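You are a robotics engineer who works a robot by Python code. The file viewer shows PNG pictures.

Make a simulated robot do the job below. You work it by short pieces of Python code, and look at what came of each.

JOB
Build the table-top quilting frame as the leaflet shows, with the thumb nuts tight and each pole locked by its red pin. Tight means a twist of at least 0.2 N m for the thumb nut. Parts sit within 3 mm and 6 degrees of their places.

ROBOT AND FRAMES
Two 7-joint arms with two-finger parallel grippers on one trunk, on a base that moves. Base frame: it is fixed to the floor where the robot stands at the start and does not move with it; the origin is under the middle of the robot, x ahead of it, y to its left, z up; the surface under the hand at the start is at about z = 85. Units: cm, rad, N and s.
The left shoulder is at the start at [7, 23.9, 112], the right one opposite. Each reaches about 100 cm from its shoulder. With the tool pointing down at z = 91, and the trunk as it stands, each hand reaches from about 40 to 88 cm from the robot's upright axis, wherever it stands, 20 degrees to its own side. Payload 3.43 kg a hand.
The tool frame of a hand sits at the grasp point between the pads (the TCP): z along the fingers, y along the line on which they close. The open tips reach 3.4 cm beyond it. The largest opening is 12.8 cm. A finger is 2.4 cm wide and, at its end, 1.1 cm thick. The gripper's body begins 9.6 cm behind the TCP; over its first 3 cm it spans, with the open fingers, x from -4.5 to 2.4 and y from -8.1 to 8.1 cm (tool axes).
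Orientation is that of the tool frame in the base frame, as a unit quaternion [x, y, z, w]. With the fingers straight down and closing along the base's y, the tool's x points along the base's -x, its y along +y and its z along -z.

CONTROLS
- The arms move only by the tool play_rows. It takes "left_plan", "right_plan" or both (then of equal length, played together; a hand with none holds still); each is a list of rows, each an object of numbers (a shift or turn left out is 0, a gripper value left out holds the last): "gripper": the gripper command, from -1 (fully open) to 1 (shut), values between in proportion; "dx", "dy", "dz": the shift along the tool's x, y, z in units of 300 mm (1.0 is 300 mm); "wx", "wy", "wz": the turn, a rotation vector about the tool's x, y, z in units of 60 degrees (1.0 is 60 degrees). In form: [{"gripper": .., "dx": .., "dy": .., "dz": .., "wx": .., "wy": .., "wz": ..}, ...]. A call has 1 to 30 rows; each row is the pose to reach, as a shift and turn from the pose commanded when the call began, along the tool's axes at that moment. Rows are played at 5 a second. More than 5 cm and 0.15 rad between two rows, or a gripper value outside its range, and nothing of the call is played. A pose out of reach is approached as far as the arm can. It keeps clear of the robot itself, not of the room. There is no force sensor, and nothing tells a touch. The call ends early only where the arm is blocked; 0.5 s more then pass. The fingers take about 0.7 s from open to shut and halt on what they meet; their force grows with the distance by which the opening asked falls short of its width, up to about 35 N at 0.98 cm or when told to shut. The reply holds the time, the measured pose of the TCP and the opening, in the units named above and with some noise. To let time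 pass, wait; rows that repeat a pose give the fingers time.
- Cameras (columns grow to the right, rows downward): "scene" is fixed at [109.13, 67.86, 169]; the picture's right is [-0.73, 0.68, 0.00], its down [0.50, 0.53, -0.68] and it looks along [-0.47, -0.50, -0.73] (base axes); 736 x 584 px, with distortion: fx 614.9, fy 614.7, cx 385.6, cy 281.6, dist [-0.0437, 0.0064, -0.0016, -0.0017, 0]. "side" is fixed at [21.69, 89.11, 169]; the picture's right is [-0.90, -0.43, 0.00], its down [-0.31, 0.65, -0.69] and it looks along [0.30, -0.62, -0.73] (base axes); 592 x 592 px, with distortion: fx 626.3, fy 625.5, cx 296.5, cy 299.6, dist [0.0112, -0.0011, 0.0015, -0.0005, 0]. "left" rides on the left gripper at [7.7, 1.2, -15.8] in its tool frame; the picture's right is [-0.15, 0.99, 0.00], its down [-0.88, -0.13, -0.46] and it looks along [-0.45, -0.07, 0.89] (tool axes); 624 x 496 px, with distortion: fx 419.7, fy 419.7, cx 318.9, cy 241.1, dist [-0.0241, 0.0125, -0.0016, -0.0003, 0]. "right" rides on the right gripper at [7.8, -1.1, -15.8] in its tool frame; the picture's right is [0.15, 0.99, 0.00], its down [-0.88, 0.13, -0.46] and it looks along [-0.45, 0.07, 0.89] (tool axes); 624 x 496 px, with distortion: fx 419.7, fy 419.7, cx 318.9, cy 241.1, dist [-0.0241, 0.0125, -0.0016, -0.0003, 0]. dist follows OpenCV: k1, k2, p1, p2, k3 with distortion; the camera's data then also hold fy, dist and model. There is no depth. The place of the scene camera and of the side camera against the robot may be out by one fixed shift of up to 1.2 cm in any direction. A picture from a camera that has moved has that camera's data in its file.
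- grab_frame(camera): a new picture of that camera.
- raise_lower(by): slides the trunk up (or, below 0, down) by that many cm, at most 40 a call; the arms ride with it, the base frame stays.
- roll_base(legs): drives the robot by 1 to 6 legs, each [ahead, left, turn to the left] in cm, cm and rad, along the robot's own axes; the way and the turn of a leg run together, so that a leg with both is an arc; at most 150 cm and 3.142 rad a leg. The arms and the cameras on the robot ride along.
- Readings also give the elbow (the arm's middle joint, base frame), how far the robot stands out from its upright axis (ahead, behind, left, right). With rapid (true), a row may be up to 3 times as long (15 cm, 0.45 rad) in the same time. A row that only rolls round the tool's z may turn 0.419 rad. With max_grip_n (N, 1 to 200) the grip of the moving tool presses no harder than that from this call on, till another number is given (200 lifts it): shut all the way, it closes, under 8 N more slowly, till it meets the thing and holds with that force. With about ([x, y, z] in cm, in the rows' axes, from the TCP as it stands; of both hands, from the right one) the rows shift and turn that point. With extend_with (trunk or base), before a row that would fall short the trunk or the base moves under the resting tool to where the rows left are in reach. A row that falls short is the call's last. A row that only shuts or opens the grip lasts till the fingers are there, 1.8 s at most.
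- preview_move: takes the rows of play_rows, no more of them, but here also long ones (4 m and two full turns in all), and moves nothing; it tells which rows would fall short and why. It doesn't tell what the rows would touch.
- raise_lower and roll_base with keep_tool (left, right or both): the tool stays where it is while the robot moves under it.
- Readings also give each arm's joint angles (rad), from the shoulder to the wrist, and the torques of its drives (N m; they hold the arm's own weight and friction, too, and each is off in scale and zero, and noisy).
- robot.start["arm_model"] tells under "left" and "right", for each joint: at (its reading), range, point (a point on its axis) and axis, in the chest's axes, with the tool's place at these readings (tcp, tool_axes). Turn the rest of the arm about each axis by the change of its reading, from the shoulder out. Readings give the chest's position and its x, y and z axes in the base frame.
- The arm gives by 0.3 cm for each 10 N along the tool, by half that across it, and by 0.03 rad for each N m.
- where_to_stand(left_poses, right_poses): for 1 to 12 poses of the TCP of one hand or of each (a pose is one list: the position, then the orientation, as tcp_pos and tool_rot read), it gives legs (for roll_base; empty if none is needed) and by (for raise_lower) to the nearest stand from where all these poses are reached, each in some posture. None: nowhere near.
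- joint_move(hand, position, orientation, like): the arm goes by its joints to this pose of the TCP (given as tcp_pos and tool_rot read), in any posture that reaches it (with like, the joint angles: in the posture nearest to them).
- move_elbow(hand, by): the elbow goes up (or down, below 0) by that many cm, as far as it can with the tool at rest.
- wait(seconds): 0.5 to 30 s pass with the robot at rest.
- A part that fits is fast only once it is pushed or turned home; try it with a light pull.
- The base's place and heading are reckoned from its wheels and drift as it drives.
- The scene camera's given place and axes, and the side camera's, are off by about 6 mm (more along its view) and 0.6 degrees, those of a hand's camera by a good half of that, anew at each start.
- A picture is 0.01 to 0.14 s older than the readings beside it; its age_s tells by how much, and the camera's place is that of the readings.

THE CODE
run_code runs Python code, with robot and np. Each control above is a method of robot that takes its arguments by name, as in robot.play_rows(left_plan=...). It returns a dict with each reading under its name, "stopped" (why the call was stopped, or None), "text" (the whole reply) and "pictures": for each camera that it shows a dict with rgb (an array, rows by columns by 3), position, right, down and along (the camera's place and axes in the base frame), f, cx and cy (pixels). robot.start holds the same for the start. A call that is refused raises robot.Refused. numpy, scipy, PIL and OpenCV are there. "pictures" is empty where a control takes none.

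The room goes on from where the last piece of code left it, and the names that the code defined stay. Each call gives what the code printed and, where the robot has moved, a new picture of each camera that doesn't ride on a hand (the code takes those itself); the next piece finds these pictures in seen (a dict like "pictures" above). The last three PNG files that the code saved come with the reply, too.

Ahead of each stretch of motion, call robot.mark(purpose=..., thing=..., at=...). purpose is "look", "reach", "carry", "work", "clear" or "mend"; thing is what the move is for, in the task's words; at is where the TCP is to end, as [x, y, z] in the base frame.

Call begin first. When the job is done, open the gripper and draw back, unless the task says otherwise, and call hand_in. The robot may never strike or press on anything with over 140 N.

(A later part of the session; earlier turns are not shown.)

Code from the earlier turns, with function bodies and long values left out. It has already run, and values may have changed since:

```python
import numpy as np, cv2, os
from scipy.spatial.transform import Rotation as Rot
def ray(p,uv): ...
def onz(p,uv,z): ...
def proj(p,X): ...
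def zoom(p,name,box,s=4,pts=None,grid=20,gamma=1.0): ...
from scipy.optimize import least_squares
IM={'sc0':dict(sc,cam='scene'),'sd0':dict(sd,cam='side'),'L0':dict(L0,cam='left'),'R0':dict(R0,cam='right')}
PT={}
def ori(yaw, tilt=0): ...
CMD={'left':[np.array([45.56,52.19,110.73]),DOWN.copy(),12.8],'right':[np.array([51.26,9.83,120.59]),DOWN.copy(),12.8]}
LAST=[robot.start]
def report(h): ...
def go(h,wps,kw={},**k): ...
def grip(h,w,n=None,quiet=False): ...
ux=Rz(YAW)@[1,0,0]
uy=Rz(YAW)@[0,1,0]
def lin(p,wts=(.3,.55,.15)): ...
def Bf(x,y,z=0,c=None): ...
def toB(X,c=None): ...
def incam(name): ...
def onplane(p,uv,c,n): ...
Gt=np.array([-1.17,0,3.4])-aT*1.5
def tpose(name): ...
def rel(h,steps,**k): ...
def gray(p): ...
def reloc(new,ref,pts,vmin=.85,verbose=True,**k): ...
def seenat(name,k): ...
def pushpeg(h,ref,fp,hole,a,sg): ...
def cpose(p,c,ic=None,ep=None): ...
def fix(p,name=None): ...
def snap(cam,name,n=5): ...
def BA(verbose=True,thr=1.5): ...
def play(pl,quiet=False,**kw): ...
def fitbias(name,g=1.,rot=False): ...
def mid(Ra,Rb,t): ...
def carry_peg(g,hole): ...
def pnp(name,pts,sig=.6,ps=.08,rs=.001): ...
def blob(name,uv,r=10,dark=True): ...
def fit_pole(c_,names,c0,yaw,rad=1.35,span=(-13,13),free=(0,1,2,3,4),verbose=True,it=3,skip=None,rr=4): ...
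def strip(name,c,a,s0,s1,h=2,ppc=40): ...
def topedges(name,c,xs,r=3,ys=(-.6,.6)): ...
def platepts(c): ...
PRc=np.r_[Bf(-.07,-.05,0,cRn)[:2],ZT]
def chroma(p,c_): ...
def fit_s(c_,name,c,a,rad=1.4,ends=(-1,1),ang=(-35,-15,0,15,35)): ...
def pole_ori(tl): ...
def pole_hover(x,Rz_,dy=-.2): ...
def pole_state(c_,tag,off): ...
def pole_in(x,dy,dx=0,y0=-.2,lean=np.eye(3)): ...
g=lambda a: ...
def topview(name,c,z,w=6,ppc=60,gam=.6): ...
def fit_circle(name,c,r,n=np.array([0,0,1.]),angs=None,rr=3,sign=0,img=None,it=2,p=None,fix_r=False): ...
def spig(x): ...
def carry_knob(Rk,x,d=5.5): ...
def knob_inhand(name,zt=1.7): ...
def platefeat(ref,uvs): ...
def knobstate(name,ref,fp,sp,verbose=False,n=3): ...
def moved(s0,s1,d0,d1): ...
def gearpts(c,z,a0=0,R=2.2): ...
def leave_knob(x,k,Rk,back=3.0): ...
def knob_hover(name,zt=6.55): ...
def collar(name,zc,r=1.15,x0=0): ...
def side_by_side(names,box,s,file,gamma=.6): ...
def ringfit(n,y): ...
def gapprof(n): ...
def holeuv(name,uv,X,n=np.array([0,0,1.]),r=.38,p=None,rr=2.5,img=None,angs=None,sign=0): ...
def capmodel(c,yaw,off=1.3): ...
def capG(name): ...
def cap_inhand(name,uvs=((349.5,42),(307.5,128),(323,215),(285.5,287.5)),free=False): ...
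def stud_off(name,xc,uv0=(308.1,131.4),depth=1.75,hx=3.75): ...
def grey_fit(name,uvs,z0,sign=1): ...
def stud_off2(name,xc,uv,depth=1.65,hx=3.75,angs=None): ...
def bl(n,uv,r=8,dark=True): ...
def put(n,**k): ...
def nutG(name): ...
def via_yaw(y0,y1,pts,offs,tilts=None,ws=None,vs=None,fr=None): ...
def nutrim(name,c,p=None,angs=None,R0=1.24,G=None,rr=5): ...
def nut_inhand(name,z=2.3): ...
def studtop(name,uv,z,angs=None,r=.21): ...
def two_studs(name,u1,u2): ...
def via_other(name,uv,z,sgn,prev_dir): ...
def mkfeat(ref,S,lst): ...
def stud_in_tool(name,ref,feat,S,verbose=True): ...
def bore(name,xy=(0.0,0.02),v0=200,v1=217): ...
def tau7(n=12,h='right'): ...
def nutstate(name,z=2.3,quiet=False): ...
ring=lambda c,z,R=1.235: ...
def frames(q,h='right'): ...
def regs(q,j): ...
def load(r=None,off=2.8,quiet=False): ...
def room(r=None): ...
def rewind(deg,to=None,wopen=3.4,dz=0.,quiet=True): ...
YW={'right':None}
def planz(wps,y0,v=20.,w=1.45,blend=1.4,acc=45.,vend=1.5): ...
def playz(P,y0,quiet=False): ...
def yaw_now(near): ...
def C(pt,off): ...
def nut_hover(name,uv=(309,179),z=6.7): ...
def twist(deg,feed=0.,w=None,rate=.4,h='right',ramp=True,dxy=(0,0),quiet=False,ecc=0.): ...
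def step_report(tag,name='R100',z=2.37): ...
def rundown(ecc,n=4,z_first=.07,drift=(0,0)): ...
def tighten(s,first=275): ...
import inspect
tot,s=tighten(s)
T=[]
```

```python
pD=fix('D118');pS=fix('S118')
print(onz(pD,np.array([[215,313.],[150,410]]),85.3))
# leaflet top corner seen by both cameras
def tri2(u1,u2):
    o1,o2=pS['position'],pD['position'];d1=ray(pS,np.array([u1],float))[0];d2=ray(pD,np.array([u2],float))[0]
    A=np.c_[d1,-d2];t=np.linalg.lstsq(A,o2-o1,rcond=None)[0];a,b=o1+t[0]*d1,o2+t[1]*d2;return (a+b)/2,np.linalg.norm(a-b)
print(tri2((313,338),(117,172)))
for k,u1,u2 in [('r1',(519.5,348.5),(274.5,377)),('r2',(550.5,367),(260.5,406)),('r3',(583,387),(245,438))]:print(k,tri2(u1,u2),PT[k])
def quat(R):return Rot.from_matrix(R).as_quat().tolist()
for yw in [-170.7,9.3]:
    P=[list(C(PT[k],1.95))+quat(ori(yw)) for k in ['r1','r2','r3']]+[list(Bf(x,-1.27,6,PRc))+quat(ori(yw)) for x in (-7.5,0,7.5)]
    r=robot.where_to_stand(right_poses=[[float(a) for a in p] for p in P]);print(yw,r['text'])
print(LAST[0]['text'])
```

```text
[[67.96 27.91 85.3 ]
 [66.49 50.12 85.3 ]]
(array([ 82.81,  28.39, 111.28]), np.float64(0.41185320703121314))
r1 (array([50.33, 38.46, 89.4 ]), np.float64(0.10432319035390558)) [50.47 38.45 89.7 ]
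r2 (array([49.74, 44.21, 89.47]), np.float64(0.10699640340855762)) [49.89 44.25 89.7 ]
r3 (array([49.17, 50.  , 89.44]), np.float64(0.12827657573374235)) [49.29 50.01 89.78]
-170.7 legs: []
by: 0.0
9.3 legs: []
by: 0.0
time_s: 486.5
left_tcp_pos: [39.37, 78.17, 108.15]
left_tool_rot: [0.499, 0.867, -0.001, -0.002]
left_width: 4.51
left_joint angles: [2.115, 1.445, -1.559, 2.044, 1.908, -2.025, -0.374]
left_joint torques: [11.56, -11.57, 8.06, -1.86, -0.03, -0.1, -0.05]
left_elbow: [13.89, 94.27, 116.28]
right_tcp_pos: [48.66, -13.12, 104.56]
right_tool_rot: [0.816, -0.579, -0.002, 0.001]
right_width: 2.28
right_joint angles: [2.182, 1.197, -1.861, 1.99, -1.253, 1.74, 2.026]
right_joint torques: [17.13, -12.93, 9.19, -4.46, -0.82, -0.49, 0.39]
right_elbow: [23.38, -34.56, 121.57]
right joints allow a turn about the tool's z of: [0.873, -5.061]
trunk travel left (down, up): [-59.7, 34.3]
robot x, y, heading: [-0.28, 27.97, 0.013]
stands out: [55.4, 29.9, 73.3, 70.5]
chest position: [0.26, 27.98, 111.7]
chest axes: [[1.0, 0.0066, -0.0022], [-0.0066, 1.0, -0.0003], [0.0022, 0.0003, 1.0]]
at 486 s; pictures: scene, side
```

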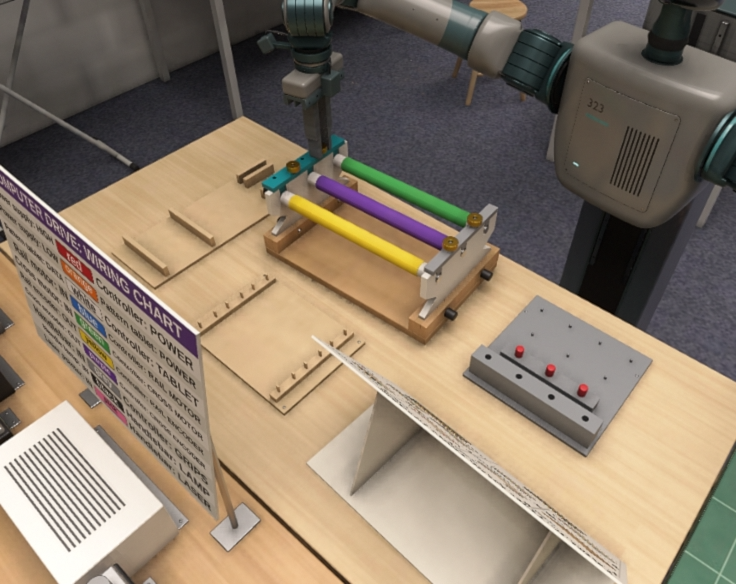

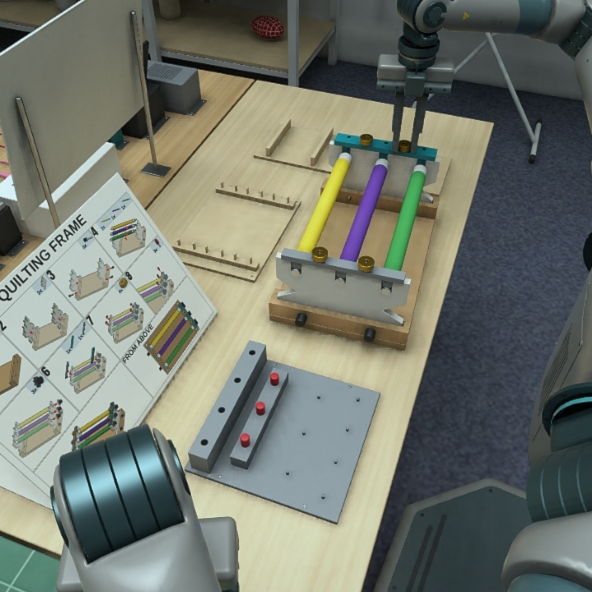

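```python
robot.mark(purpose='clear',thing='thumb nut',at=[48.6,-13.1,108])
grip('right',3.5,quiet=True)
BT=np.array([.58,-.07,-.05]);BP=np.array([.15,-.25,0.]);YP=-170.7
y=yaw_now(-250);p0=CMD['right'][0].copy()
h1=PT['r1']+[0,0,6.6]-BT
robot.mark(purpose='reach',thing='red pin',at=[float(a) for a in h1])
P=planz([(p0+[0,0,4.5],y,3.5,10),(np.r_[h1[0],h1[1]-3,108.5],YP,3.5,22),(np.r_[h1[:2],103],YP,3.5,16),(h1,YP,3.5,12)],y,w=.71)
print(len(P));playz(P,y)
snap('right','R119',5);zoom(IM['R119'],'a.png',(0,0,624,400),1.8)
```

```text
20
right t 492.5 cmd [49.89 38.52 96.35] meas-cmd [ 0.26 -0.03 -0.02] rot err deg [-0.01  0.11 -0.24] w 3.53 q [ 1.87  0.07 -1.7   1.72 -1.29  1.43  1.46] tau [26.08  2.55  9.63 -3.98 -0.04 -0.07 -0.08] elbow [48.42, 4.44, 124.01] chest [0.36, 28.21, 111.68]
at 493 s; pictures: scene, side, a.png
```

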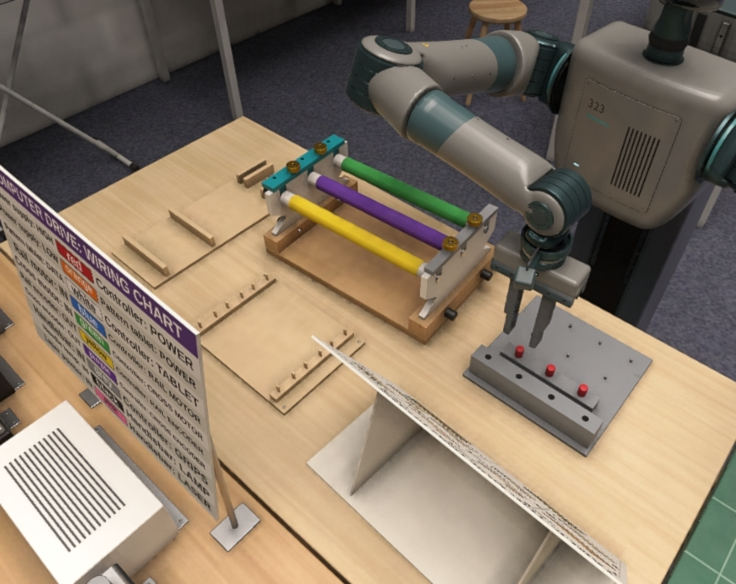

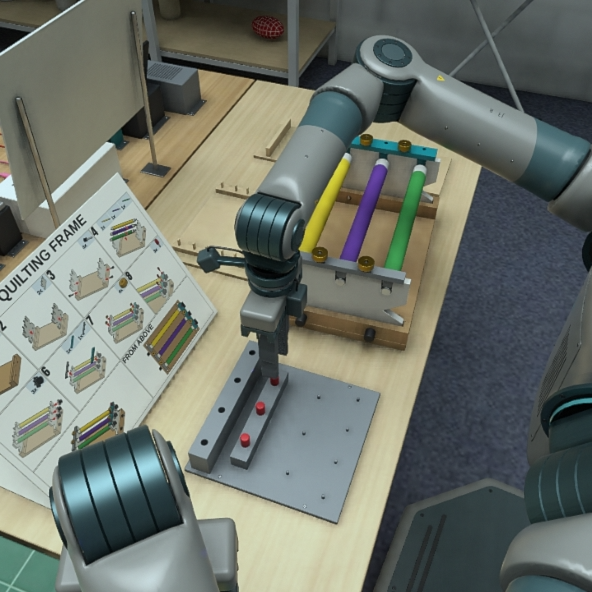

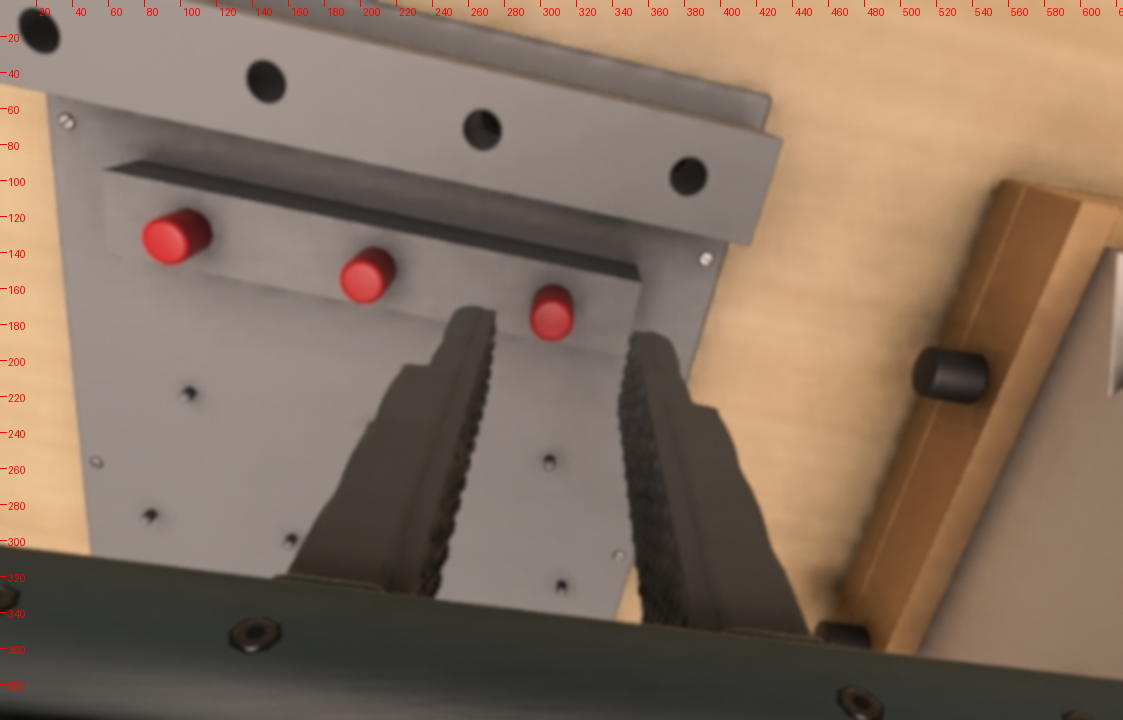

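```python
from scipy.ndimage import map_coordinates
from scipy.spatial import ConvexHull
import cv2
def redness(rgb):
    I=rgb.astype(float);return (I[...,0]-(I[...,1]+I[...,2])/2)/(I.sum(2)+20)
def red_outline(name,uv,rmax=30,n=72,th=None):
    G=redness(IM[name]['rgb']);pts=[]
    for a in np.linspace(0,2*np.pi,n,endpoint=False):
        d=np.array([np.cos(a),np.sin(a)]);t=np.arange(0,rmax,.1);q=np.array(uv)+t[:,None]*d
        g=map_coordinates(G,[q[:,1],q[:,0]],order=1);i=np.argmax(g<(th or .17))
        if i>0:pts.append(q[i])
    return np.array(pts)
def cyl_sil(p,c,r,h,ax=(0,0,1)):
    ax=np.array(ax,float);ax/=np.linalg.norm(ax);e1=np.cross(ax,[0,1,0]);e1/=np.linalg.norm(e1);e2=np.cross(ax,e1)
    A=np.linspace(0,2*np.pi,90,endpoint=False);ring=r*(np.cos(A)[:,None]*e1+np.sin(A)[:,None]*e2)
    U=proj(p,np.r_[c+ring,c+ring+h*ax]);return U,ConvexHull(U).equations
def sil_res(p,pts,c,r,h,ax=(0,0,1)):
    E=cyl_sil(p,c,r,h,ax)[1];return (pts@E[:,:2].T+E[:,2]).max(1)
p=incam('R119');O=[red_outline('R119',uv) for uv in [(306.5,174),(204,153),(98,131)]]
def f(x):
    z,r,h=x[6:];return np.concatenate([sil_res(p,O[i],np.r_[x[2*i:2*i+2],z],r,h) for i in range(3)]+[[(np.linalg.norm(x[0:2]-x[4:6])-11.6)*30]])
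s_=least_squares(f,[0,0,0,-5.8,0,-11.6,6.6,.65,1.8],loss='soft_l1',f_scale=.5);x=s_.x;print(x,np.std(s_.fun))
t=tpose('R119');print([t[0]+t[1]@np.r_[x[2*i:2*i+2],x[6]] for i in range(3)],t[0]-CMD['right'][0])
zoom(IM['R119'],'a.png',(270,140,350,210),10,pts=O[0]);zoom(IM['R119'],'b.png',(60,100,140,170),10,pts=O[2])
```

```text
[  0.02  -0.27   0.37  -6.07   0.73 -11.85   6.54   0.68   1.56] 0.35861776479512586
[array([50.25, 38.52, 89.82]), array([49.67, 44.31, 89.82]), array([49.09, 50.07, 89.82])] [ 0.38 -0.27  0.01]
at 493 s; pictures: a.png, b.png
```

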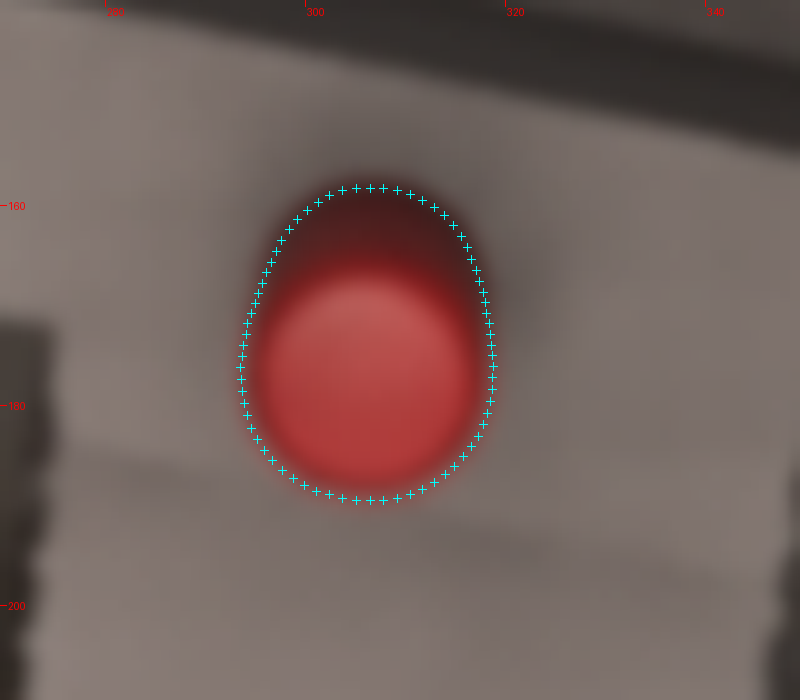

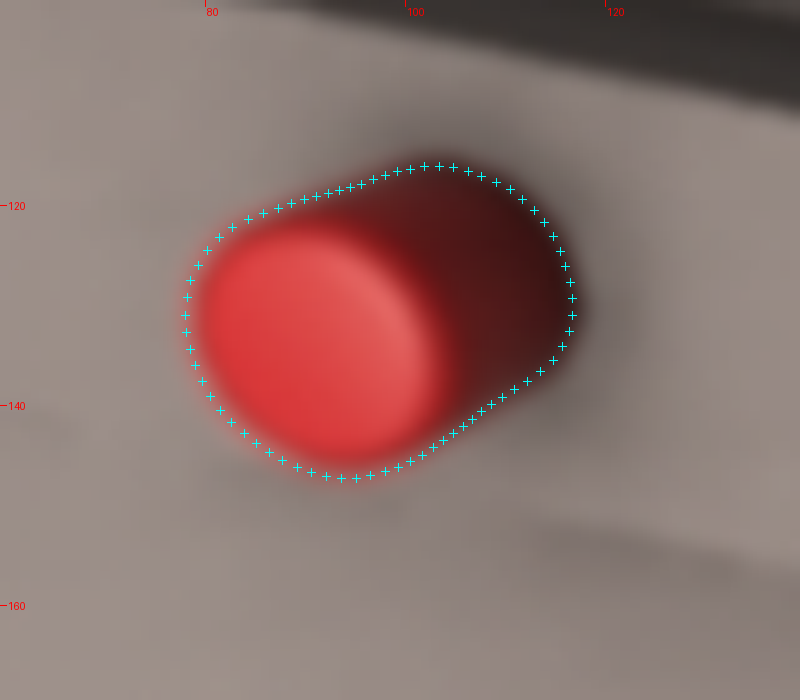

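```python
zoom(IM['R119'],'a.png',(320,130,400,210),10,gamma=.8);zoom(IM['R119'],'b.png',(30,70,110,150),10,gamma=.8)
for z in (8.0,8.2,8.4,8.6):
    Q=onplane(p,np.array([[355.8,155.8],[57.5,93.5]]),np.array([0,0,z]),np.array([0,0,1.]));print(z,Q.round(2).tolist(),np.linalg.norm(Q[0]-Q[1]))
print(np.linalg.norm(PT['rbFm']-PT['rbFp']),np.linalg.norm(PT['rbNm']-PT['rbNp']),np.linalg.norm(PT['r1']-PT['r3']))
```

```text
8.0 [[1.29, 2.4, 8.0], [2.26, -14.19, 8.0]] 16.621442659370153
8.2 [[1.24, 2.43, 8.2], [2.22, -14.31, 8.2]] 16.761651281858867
8.4 [[1.19, 2.45, 8.4], [2.18, -14.42, 8.4]] 16.901859904347585
8.6 [[1.13, 2.48, 8.6], [2.13, -14.53, 8.6]] 17.0420685268363
16.94641715093544 16.943036214939852 11.62015001995775
at 493 s; pictures: a.png, b.png
```

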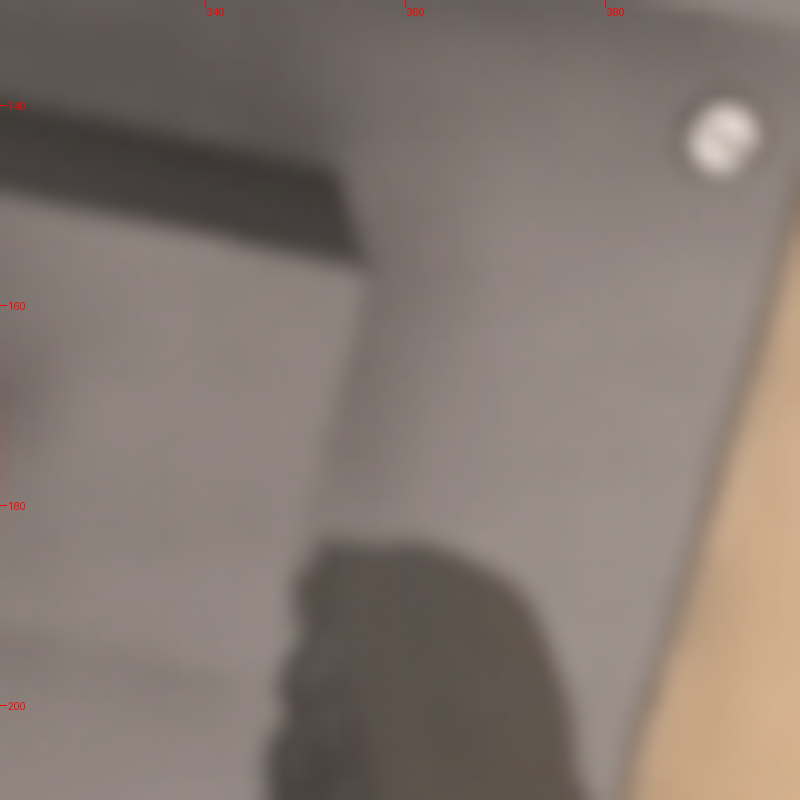

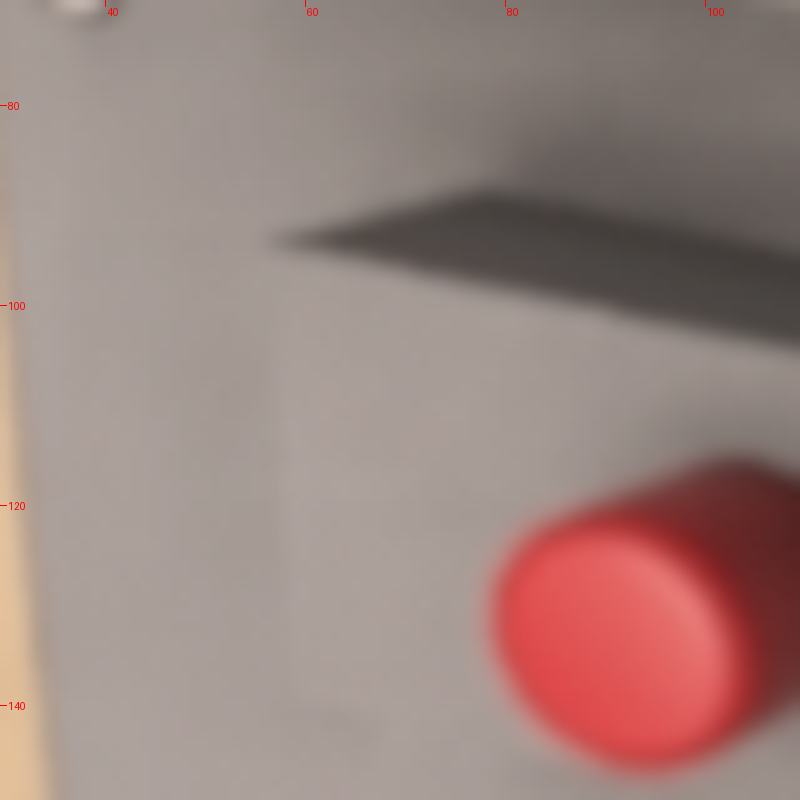

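```python
def pin_head(name,uv,z=None,h=1.6,r=None,quiet=False,rmax=32):
    p=incam(name);O=red_outline(name,uv,rmax=rmax)
    if z is None:
        s_=least_squares(lambda x:sil_res(p,O,x[:3],r,h),[0,0,2.],loss='soft_l1',f_scale=.5);c=s_.x;rr=r
    else:
        c0=onplane(p,np.array([uv],float),np.array([0,0,z+.5]),np.array([0,0,1.]))[0]
        s_=least_squares(lambda x:sil_res(p,O,np.r_[x[:2],z],x[2],h),[c0[0],c0[1],.66],loss='soft_l1',f_scale=.5);c=np.r_[s_.x[:2],z];rr=s_.x[2]
    if not quiet:print(name,'pin head',c,'r',round(rr,3),'err',round(np.std(s_.fun),2))
    return c,O
p0,R0,_=CMD['right'];d=R0@np.array([0.,-.27,0])
robot.mark(purpose='reach',thing='red pin',at=[float(a) for a in p0+d-[0,0,4.55]])
go('right',[(p0+d-[0,0,2.3],None,2.8,8),(p0+d-[0,0,4.55],None,2.6,5)],blend=.5,kw=dict(quiet=True));report('right')
snap('right','R120',4);c,O_=pin_head('R120',(310,205),z=2.05)
zoom(IM['R120'],'a.png',(250,150,370,260),7,pts=O_[::3])
```

```text
right t 494.1 cmd [49.84 38.79 91.8 ] meas-cmd [ 0.48 -0.12  0.01] rot err deg [-0.25  0.21 -0.12] w 2.63 q [ 1.81  0.05 -1.74  1.73 -1.36  1.38  1.48] tau [25.87  3.33  9.76 -2.25 -0.18 -0.15  0.05] elbow [49.21, 5.43, 121.23] chest [0.36, 28.21, 111.68]
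R120 pin head [-0.03  0.03  2.05] r 0.669 err 0.38
at 494 s; pictures: scene, side, a.png
```

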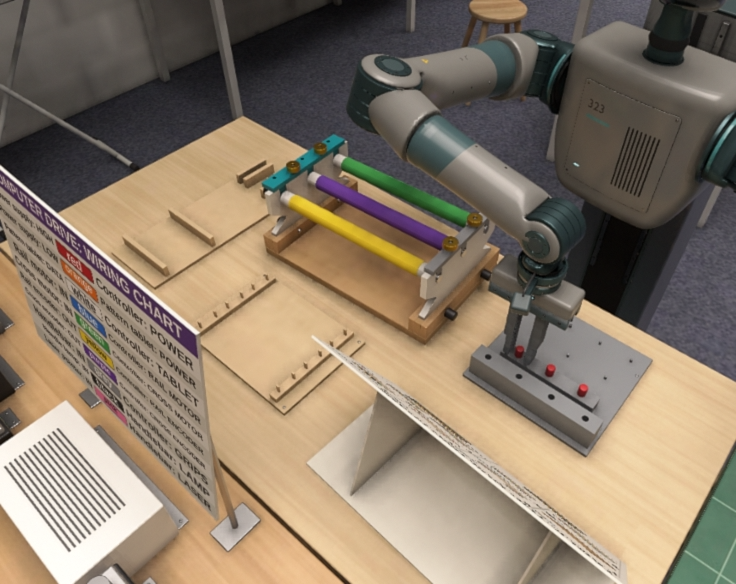

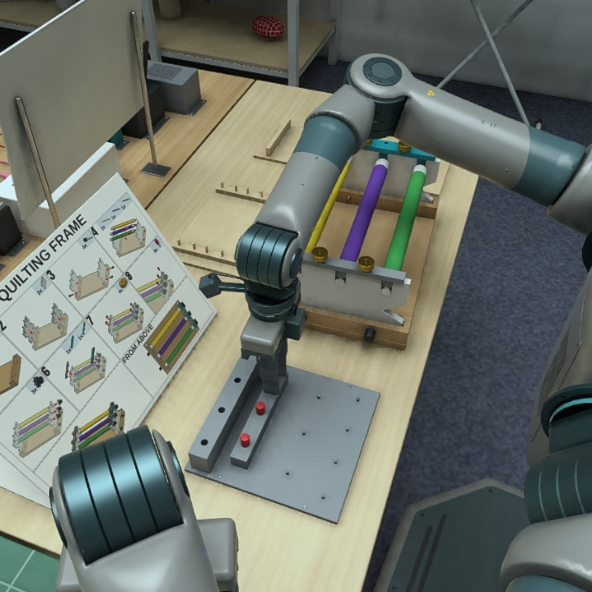

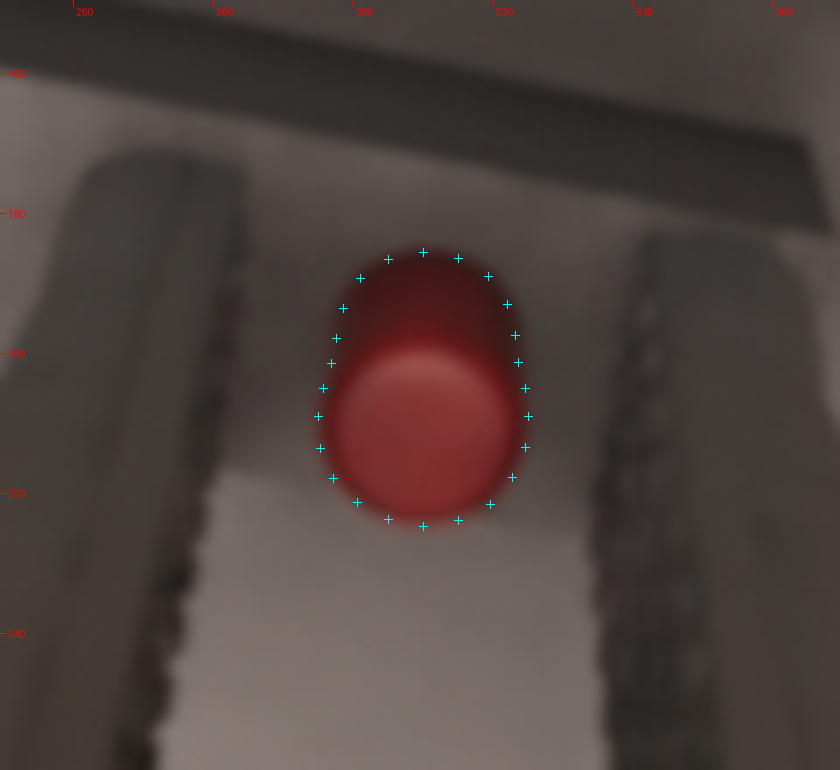

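```python
grip('right',0,quiet=True);print(LAST[0]['right_width']);snap('right','R121',4);pin_head('R121',(310,205),z=2.05);load()
HP=[Bf(x,-1.27,1.0,PRc) for x in (7.5,0,-7.5)]
def carry_pin(hole,zh=109.4):
    p0=CMD['right'][0].copy();h=np.r_[(hole-BP)[:2],zh]
    robot.mark(purpose='carry',thing='red pin',at=[float(a) for a in h])
    P=planz([(p0+[0,0,3.2],YP,0,5),(np.r_[p0[:2],104],YP,0,18),(np.r_[p0[0],p0[1]-6,111],YP,0,20),(np.r_[h[0],h[1]+4,111],YP,0,22),(h,YP,0,10)],YP,w=.71)
    i=np.where(P[:,1]<27)[0];print(len(P),'lowest over frame',P[i,2].min());playz(P,YP)
if 1.0<LAST[0]['right_width']<1.4:
    carry_pin(HP[0]);snap('right','R122',6);snap('scene','S122',4);snap('side','D122',4)
    zoom(IM['R122'],'a.png',(200,40,420,280),4.5);zoom(IM['R122'],'b.png',(275,140,345,230),11,gamma=.7)
```

```text
1.26
R121 pin head [0.01 0.04 2.05] r 0.657 err 0.61
hand pushes with (frame axes) N [ 0.2 -0.2  0.4] twist 0.02
22 lowest over frame 109.4
right t 500.3 cmd [ 59.81 -12.73 109.4 ] meas-cmd [ 0.14  0.01 -0.14] rot err deg [-0.01  0.11 -0.24] w 1.26 q [ 2.04  0.97 -1.69  1.57 -1.31  1.83  0.47] tau [21.41 -8.51  9.38 -3.03 -0.02 -0.15  0.  ] elbow [31.73, -29.14, 123.57] chest [0.38, 28.01, 111.69]
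at 500 s; pictures: scene, side, a.png, b.png
```

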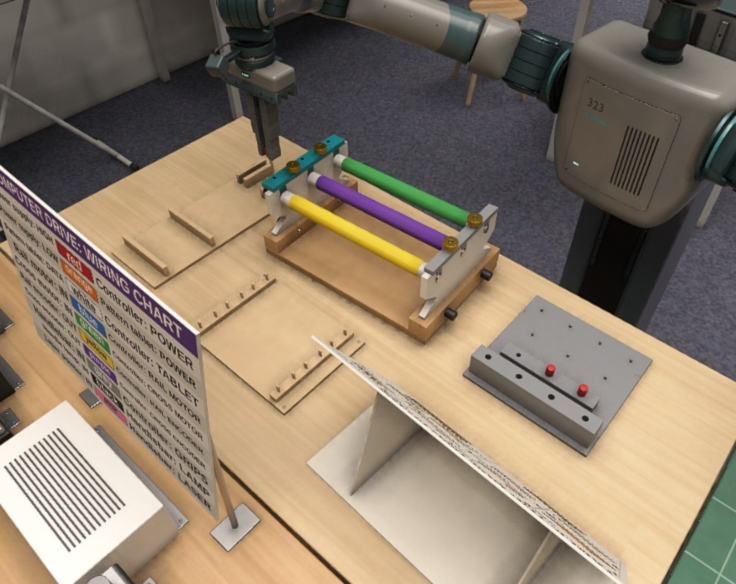

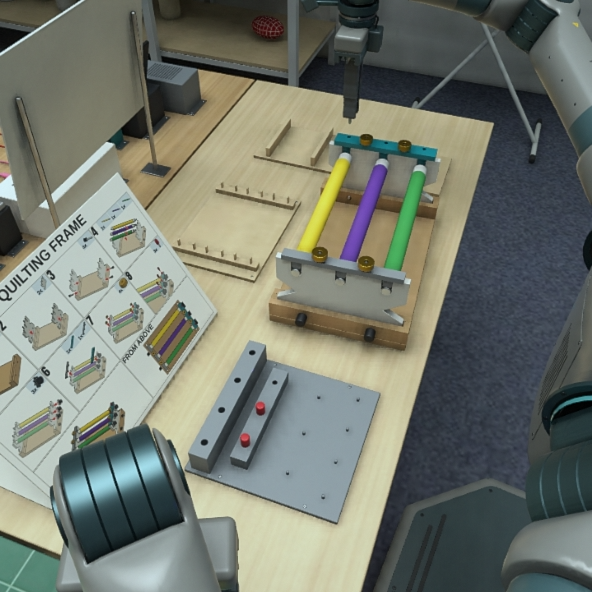

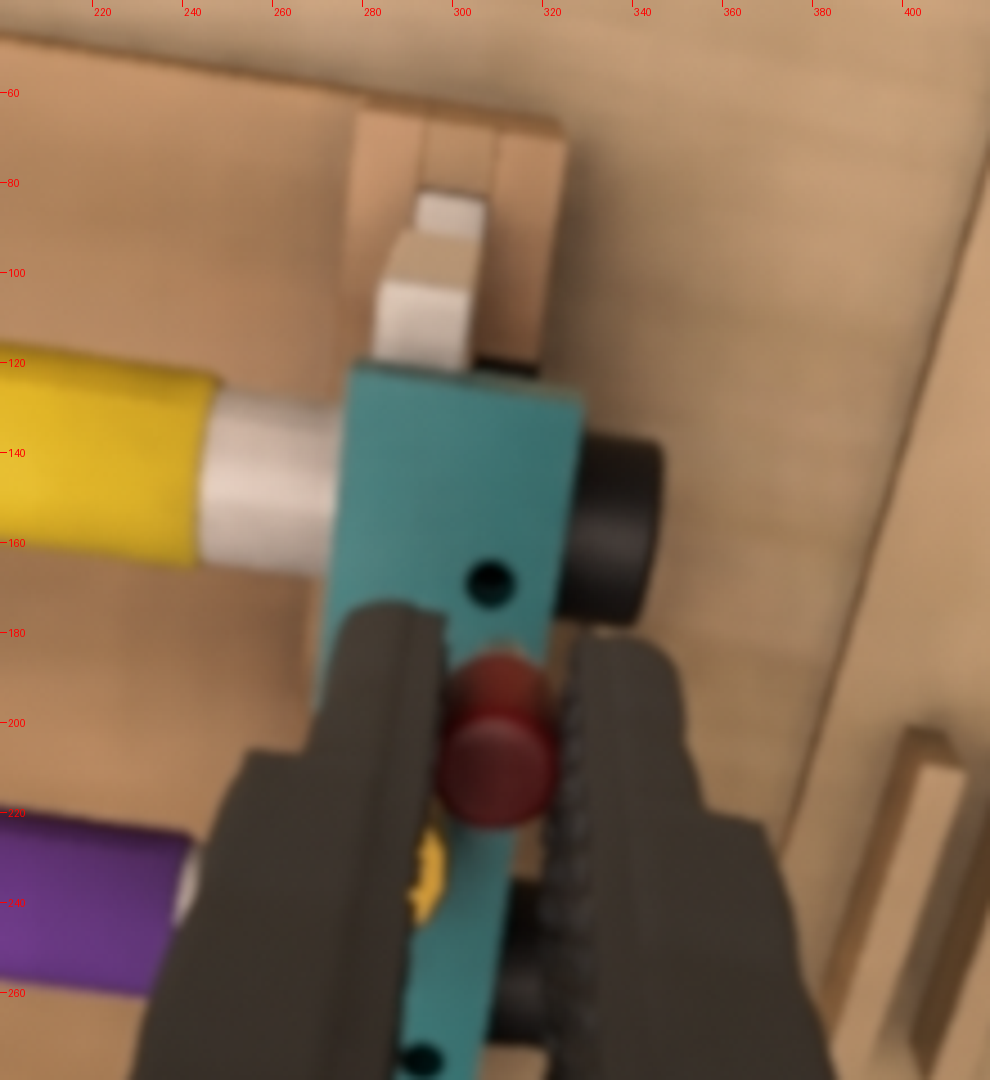

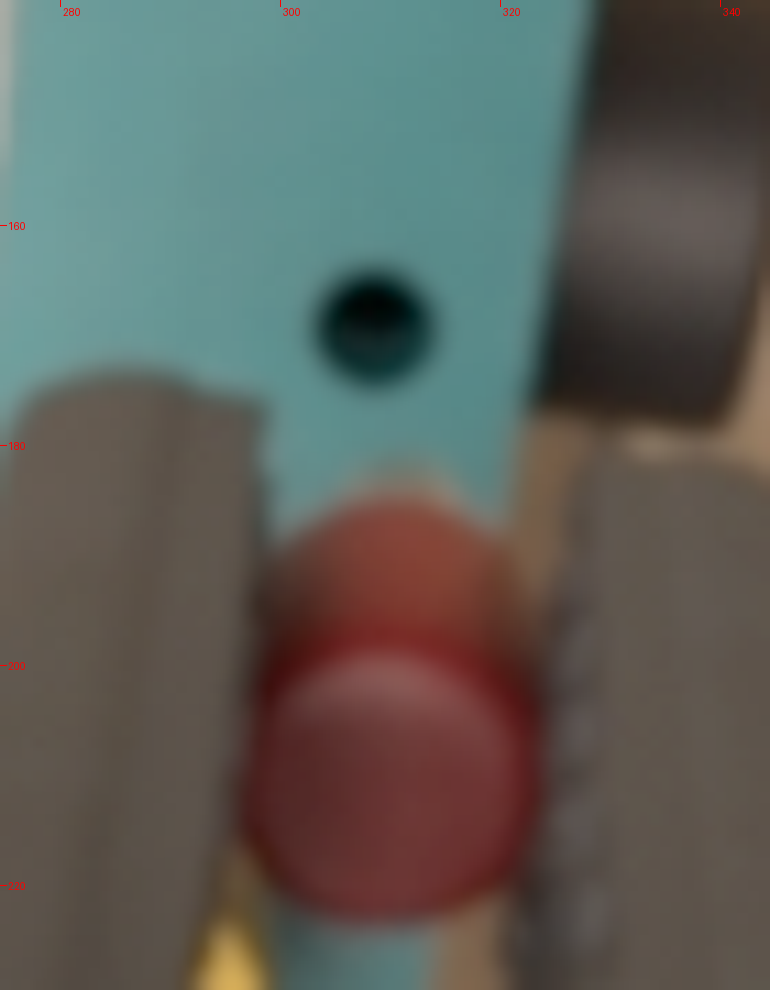

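```python
p=incam('R122')
def hole_uv(name,uv,z,r=.33,angs=None):
    p=incam(name);c=onplane(p,np.array([uv],float),np.array([0,0,z]),np.array([0,0,1.]))[0]
    c,r_,e=fit_circle(name,c,r,p=p,sign=1,rr=2.5,it=3,angs=angs,fix_r=angs is not None);return proj(p,c[None])[0],r_,e
uA=hole_uv('R122',(308.5,169.3),8.5);uB=hole_uv('R122',(293.5,275),8.5);print(uA,uB)
for z in (8.2,8.4,8.6,8.8):
    Q=onplane(p,np.array([uA[0],uB[0]]),np.array([0,0,z]),np.array([0,0,1.]));print(z,Q.round(3).tolist(),np.linalg.norm(Q[0]-Q[1]))
t=tpose('R122');print(t[0],t[0]-CMD['right'][0],np.degrees(t[1][:2,2]))
A=np.linspace(0,2*np.pi,16,endpoint=False)
for L in (5.2,5.5,5.8):print(L,proj(p,np.array([[.25,0.03,L],[0,0.03,L]])))
tip=t[0]+t[1]@[0,0,5.5]
for nm,f_ in (('S122','a.png'),('D122','b.png')):
    q=fix(nm);u=proj(q,tip[None])[0];pts=proj(q,np.array([t[0]+t[1]@[0,0,z] for z in (3.4,4,5,6)]))
    zoom(q,f_,(int(u[0]-25),int(u[1]-30),int(u[0]+25),int(u[1]+30)),14,pts=pts+[8,0],grid=10)
```

```text
(array([308.55, 169.5 ]), np.float64(0.322), 0.001) (array([293.5 , 275.53]), np.float64(0.307), 0.007)
8.2 [[0.016, -0.166, 8.2], [-7.359, -0.149, 8.2]] 7.375268182204149
8.4 [[-0.046, -0.162, 8.4], [-7.483, -0.144, 8.4]] 7.436961160713424
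8.6 [[-0.108, -0.157, 8.6], [-7.607, -0.14, 8.6]] 7.498654139222702
8.8 [[-0.17, -0.153, 8.8], [-7.73, -0.135, 8.8]] 7.560347117731978
[ 60.15 -13.11 109.51] [ 0.35 -0.38  0.11] [-0.02 -0.01]
5.2 [[311.67 183.01]
 [310.99 187.51]]
5.5 [[311.75 181.14]
 [311.08 185.59]]
5.8 [[311.83 179.32]
 [311.17 183.73]]
at 500 s; pictures: a.png, b.png
```

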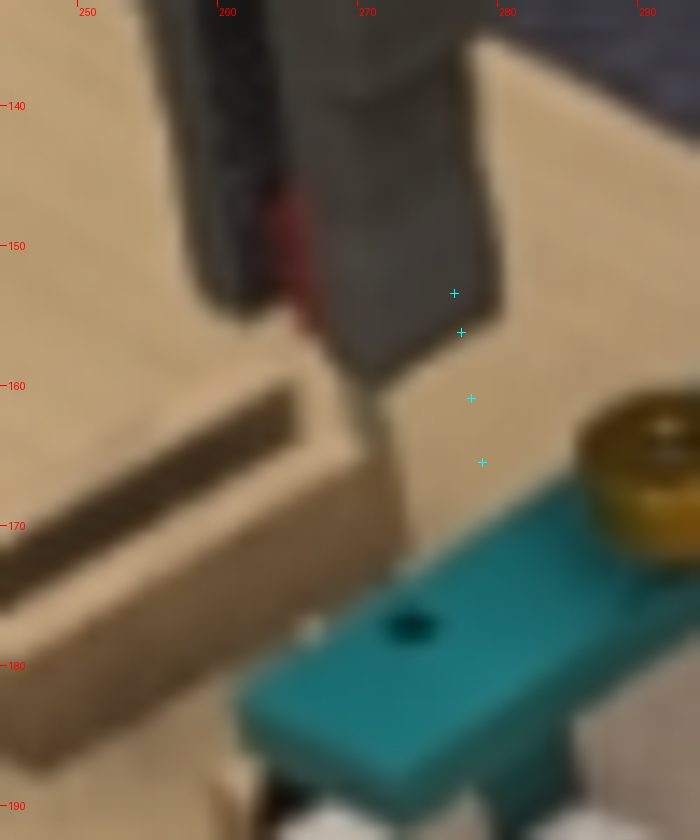

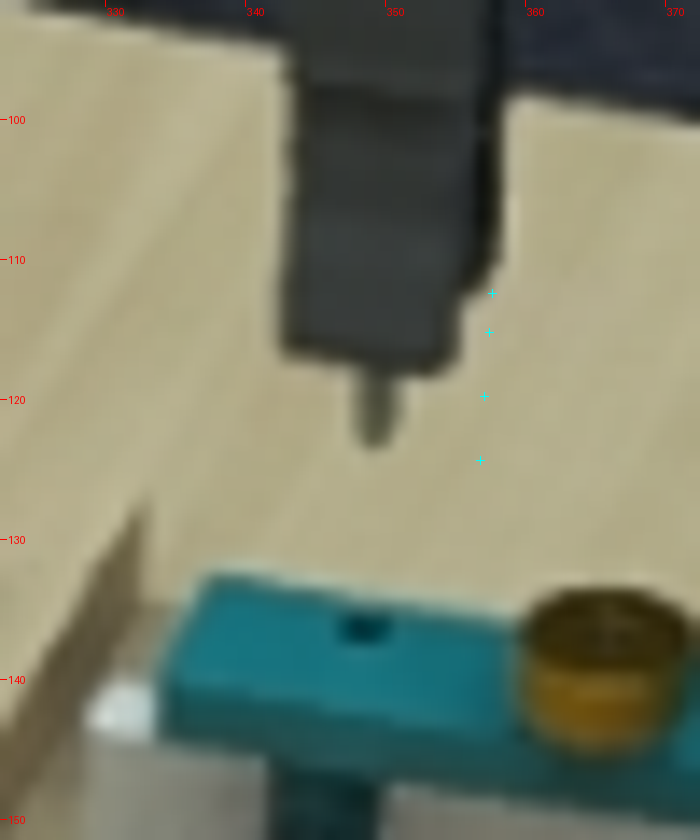

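```python
snap('side','D123',16);snap('right','R123',10)
def side_shaft(name,u0,rows_):
    G=lin(IM[name]);out=[]
    for v in rows_:
        us=np.arange(int(round(u0))-5,int(round(u0))+6);g=G[v,us];bg=np.interp(us,[us[0],us[-1]],[g[:2].mean(),g[-2:].mean()]);w=np.clip(1-g/bg,0,None)
        w[:2]=0;w[-2:]=0;out.append((float((w*us).sum()/w.sum()),v,float(w.sum()),float(w.max())))
    return np.array(out)
print(side_shaft('D123',349,range(118,126)))
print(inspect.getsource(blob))
hD=bl('D123',(348.4,136.3),2.5,True);print(hD)
zoom(IM['D123'],'a.png',(335,110,365,145),24,grid=5,pts=[hD])
# tip in the hand picture
I=IM['R123']['rgb'].astype(float);Gt=(I[...,0]-I[...,2])
print(np.round(Gt[178:188,303:319]).astype(int))
zoom(IM['R123'],'b.png',(292,172,328,228),18,gamma=.7,grid=5)
```

```text
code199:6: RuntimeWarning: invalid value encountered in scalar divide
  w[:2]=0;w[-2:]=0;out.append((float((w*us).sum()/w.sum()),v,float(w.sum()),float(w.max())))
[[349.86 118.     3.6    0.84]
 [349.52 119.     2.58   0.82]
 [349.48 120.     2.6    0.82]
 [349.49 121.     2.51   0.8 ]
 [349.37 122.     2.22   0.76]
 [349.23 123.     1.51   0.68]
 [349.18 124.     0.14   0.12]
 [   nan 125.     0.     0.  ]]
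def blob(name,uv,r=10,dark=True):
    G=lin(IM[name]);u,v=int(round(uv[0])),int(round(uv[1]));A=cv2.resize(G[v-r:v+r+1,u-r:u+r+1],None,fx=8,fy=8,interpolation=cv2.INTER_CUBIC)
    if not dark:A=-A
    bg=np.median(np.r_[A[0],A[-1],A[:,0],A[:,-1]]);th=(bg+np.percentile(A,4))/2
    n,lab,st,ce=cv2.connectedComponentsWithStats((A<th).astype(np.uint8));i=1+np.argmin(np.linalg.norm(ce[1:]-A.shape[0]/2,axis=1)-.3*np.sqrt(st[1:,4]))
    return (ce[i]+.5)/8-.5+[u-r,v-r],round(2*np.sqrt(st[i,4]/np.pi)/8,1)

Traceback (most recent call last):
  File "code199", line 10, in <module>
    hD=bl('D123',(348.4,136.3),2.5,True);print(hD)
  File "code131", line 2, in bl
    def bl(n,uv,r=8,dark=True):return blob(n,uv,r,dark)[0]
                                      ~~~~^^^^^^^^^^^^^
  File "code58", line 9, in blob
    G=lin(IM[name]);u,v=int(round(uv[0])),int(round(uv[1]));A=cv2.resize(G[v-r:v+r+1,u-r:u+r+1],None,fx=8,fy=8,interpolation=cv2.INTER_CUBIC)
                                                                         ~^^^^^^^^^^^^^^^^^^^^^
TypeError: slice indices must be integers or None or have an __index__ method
at 500 s; pictures: none, as the robot has not moved
```

```python
def side_hole(name,uv):
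    G=lin(IM[name]);u,v=int(round(uv[0])),int(round(uv[1]));g=G[v-1:v+3,u-4:u+5];bg=np.median(np.r_[g[:,0],g[:,-1]]);w=np.clip(1-g/bg-.08,0,None)
    vv,uu=np.mgrid[v-1:v+3,u-4:u+5];return np.array([(w*uu).sum(),(w*vv).sum()])/w.sum()
hD=side_hole('D123',(348.4,136.3));print(hD)
zoom(IM['D123'],'a.png',(335,110,365,145),24,grid=5,pts=[hD])
I=IM['R123']['rgb'].astype(float);Gt=(I[...,0]-I[...,2])
print(np.round(Gt[178:188,303:319]).astype(int))
zoom(IM['R123'],'b.png',(292,172,328,228),18,gamma=.7,grid=5)
q=fix('D123');Xh=onz(q,hD[None],100.8)[0];print(Xh,toB(Xh,PRc))
for dx in (-.2,-.1,0,.1,.2):print(dx,proj(q,np.array([Xh+dx*ux+.17*uy*-1+[0,0,z] for z in (3.1,3.6)])).round(2).tolist())
print(toB(CMD['right'][1][:,1],np.zeros(3)))
```

```text
[348.58 136.42]
[[-49 -49 -50 -50 -49 -48 -48 -47 -47 -47 -48 -49 -49 -49 -48 -48]
 [-48 -49 -49 -49 -48 -46 -45 -44 -43 -44 -44 -46 -47 -47 -48 -47]
 [-47 -47 -47 -46 -44 -42 -39 -37 -35 -36 -38 -40 -42 -44 -46 -45]
 [-45 -46 -44 -41 -37 -32 -27 -24 -23 -22 -24 -27 -33 -39 -42 -43]
 [-44 -43 -39 -33 -25 -18 -12  -8  -6  -5  -6 -11 -20 -29 -37 -40]
 [-41 -37 -31 -20  -9  -1   5   9  12  14  12   8  -2 -16 -29 -35]
 [-34 -28 -18  -3   9  18  24  28  30  32  31  27  16   0 -16 -26]
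 [-23 -13   1  16  28  38  42  45  48  48  48  44  34  18   0 -13]
 [ -6   6  22  35  45  53  57  60  61  62  62  59  50  37  20   6]
 [ 12  25  38  49  56  62  66  68  70  70  70  67  62  53  40  27]]
[ 60.05 -13.19 100.8 ] [ 7.56 -1.49  1.  ]
-0.2 [[350.76, 122.25], [350.93, 119.97]]
-0.1 [[350.26, 122.18], [350.43, 119.89]]
0 [[349.76, 122.1], [349.93, 119.81]]
0.1 [[349.27, 122.02], [349.43, 119.73]]
0.2 [[348.77, 121.94], [348.93, 119.66]]
[-0. -1.  0.]
at 500 s; pictures: a.png, b.png
```

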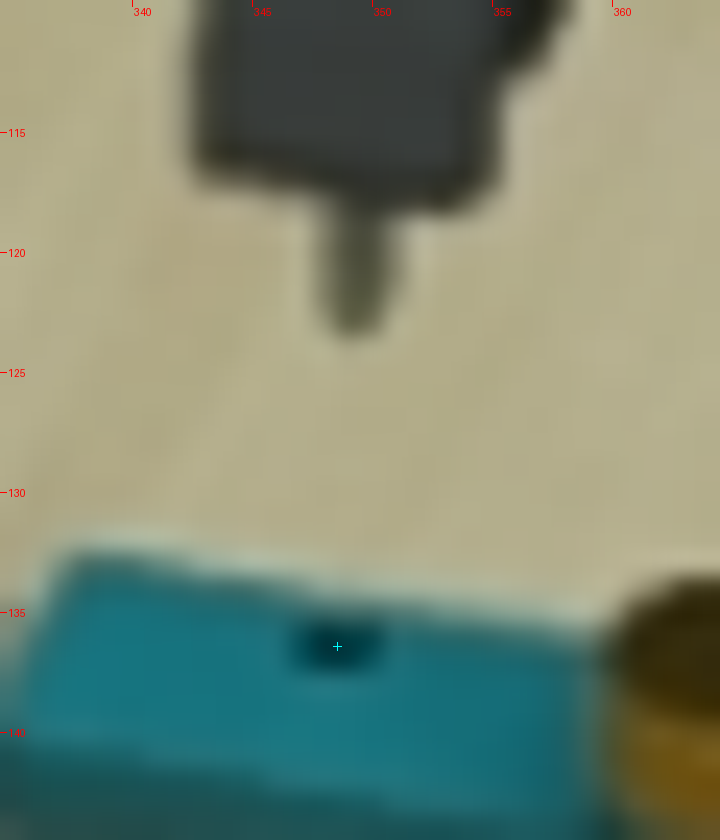

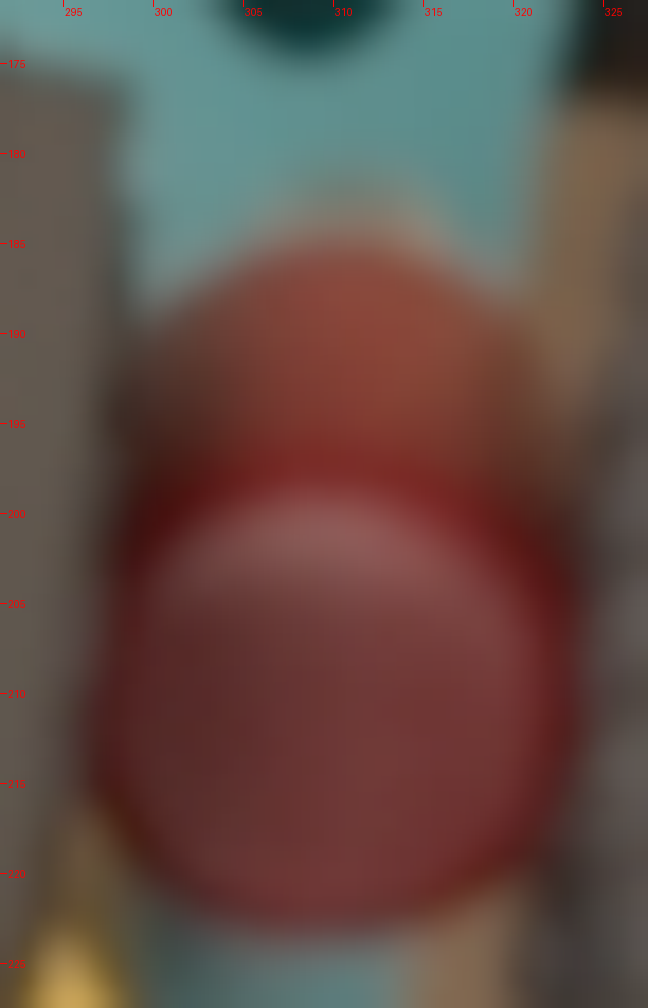

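```python
Pb=np.array([-.02,.01,5.8])
def hole_ref(name,uv,z):
    u=hole_uv(name,uv,z)[0];X=onplane(incam(name),u[None],np.array([0,0,z]),np.array([0,0,1.]))[0];t=tpose(name)
    print(name,'hole in tool',X,'offset',toB(t[1]@(X-Pb),np.zeros(3)));return t[0]+t[1]@X,toB(t[1]@(X-Pb),np.zeros(3))
def hole_in_tool(name,ref,feat,H,verbose=True):
    reloc(name,ref,feat,verbose=verbose,vmin=.85);t=tpose(name);c=t[1].T@(H-t[0]);o=toB(t[1]@(c-Pb),np.zeros(3))
    print(name,'hole in tool',c,'offset tip->hole',o,'tilt',np.degrees(t[1][:2,2]));return o
H1,o=hole_ref('R123',(308.5,169.5),8.6)
f1=mkfeat('R123',H1,[((277,123),0),((329,129.5),0),((293.5,275.5),0),((284.5,102.5),-1.),((304,104.5),-1.),((247,124),-3.2)])
rel('right',[(o[0],o[1],-1.3,5),(o[0],o[1],-2.45,3)],kw=dict(quiet=True))
snap('right','R124',8);snap('side','D124',10);o=hole_in_tool('R124','R123',f1,H1);load()
zoom(IM['R124'],'a.png',(260,100,360,230),7,gamma=.7);zoom(IM['D124'],'b.png',(335,118,365,148),24,grid=5,pts=[hD])
print(side_shaft('D124',348.5,range(129,134)))
```

```text
R123 hole in tool [-0.11 -0.16  8.6 ] offset [-0.09  0.17 -2.8 ]
reloc R124 5 pts; corr [ 0.11  0.19 -0.09] [-0.01  0.01  0.01] res [[-0.3, 0.3], [0.3, 0.0], [-0.1, -0.0], [0.3, 0.0], [-0.1, -0.4]]
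R124 hole in tool [-0.04  0.11  6.25] offset tip->hole [-0.02 -0.1  -0.45] tilt [-0.06 -0.  ]
hand pushes with (frame axes) N [0.  0.2 0.8] twist 0.04
[[347.91 129.     4.15   0.73]
 [348.98 130.     3.38   0.92]
 [348.68 131.     3.     0.96]
 [348.57 132.     3.11   0.96]
 [348.55 133.     3.04   0.95]]
at 502 s; pictures: scene, side, a.png, b.png
```

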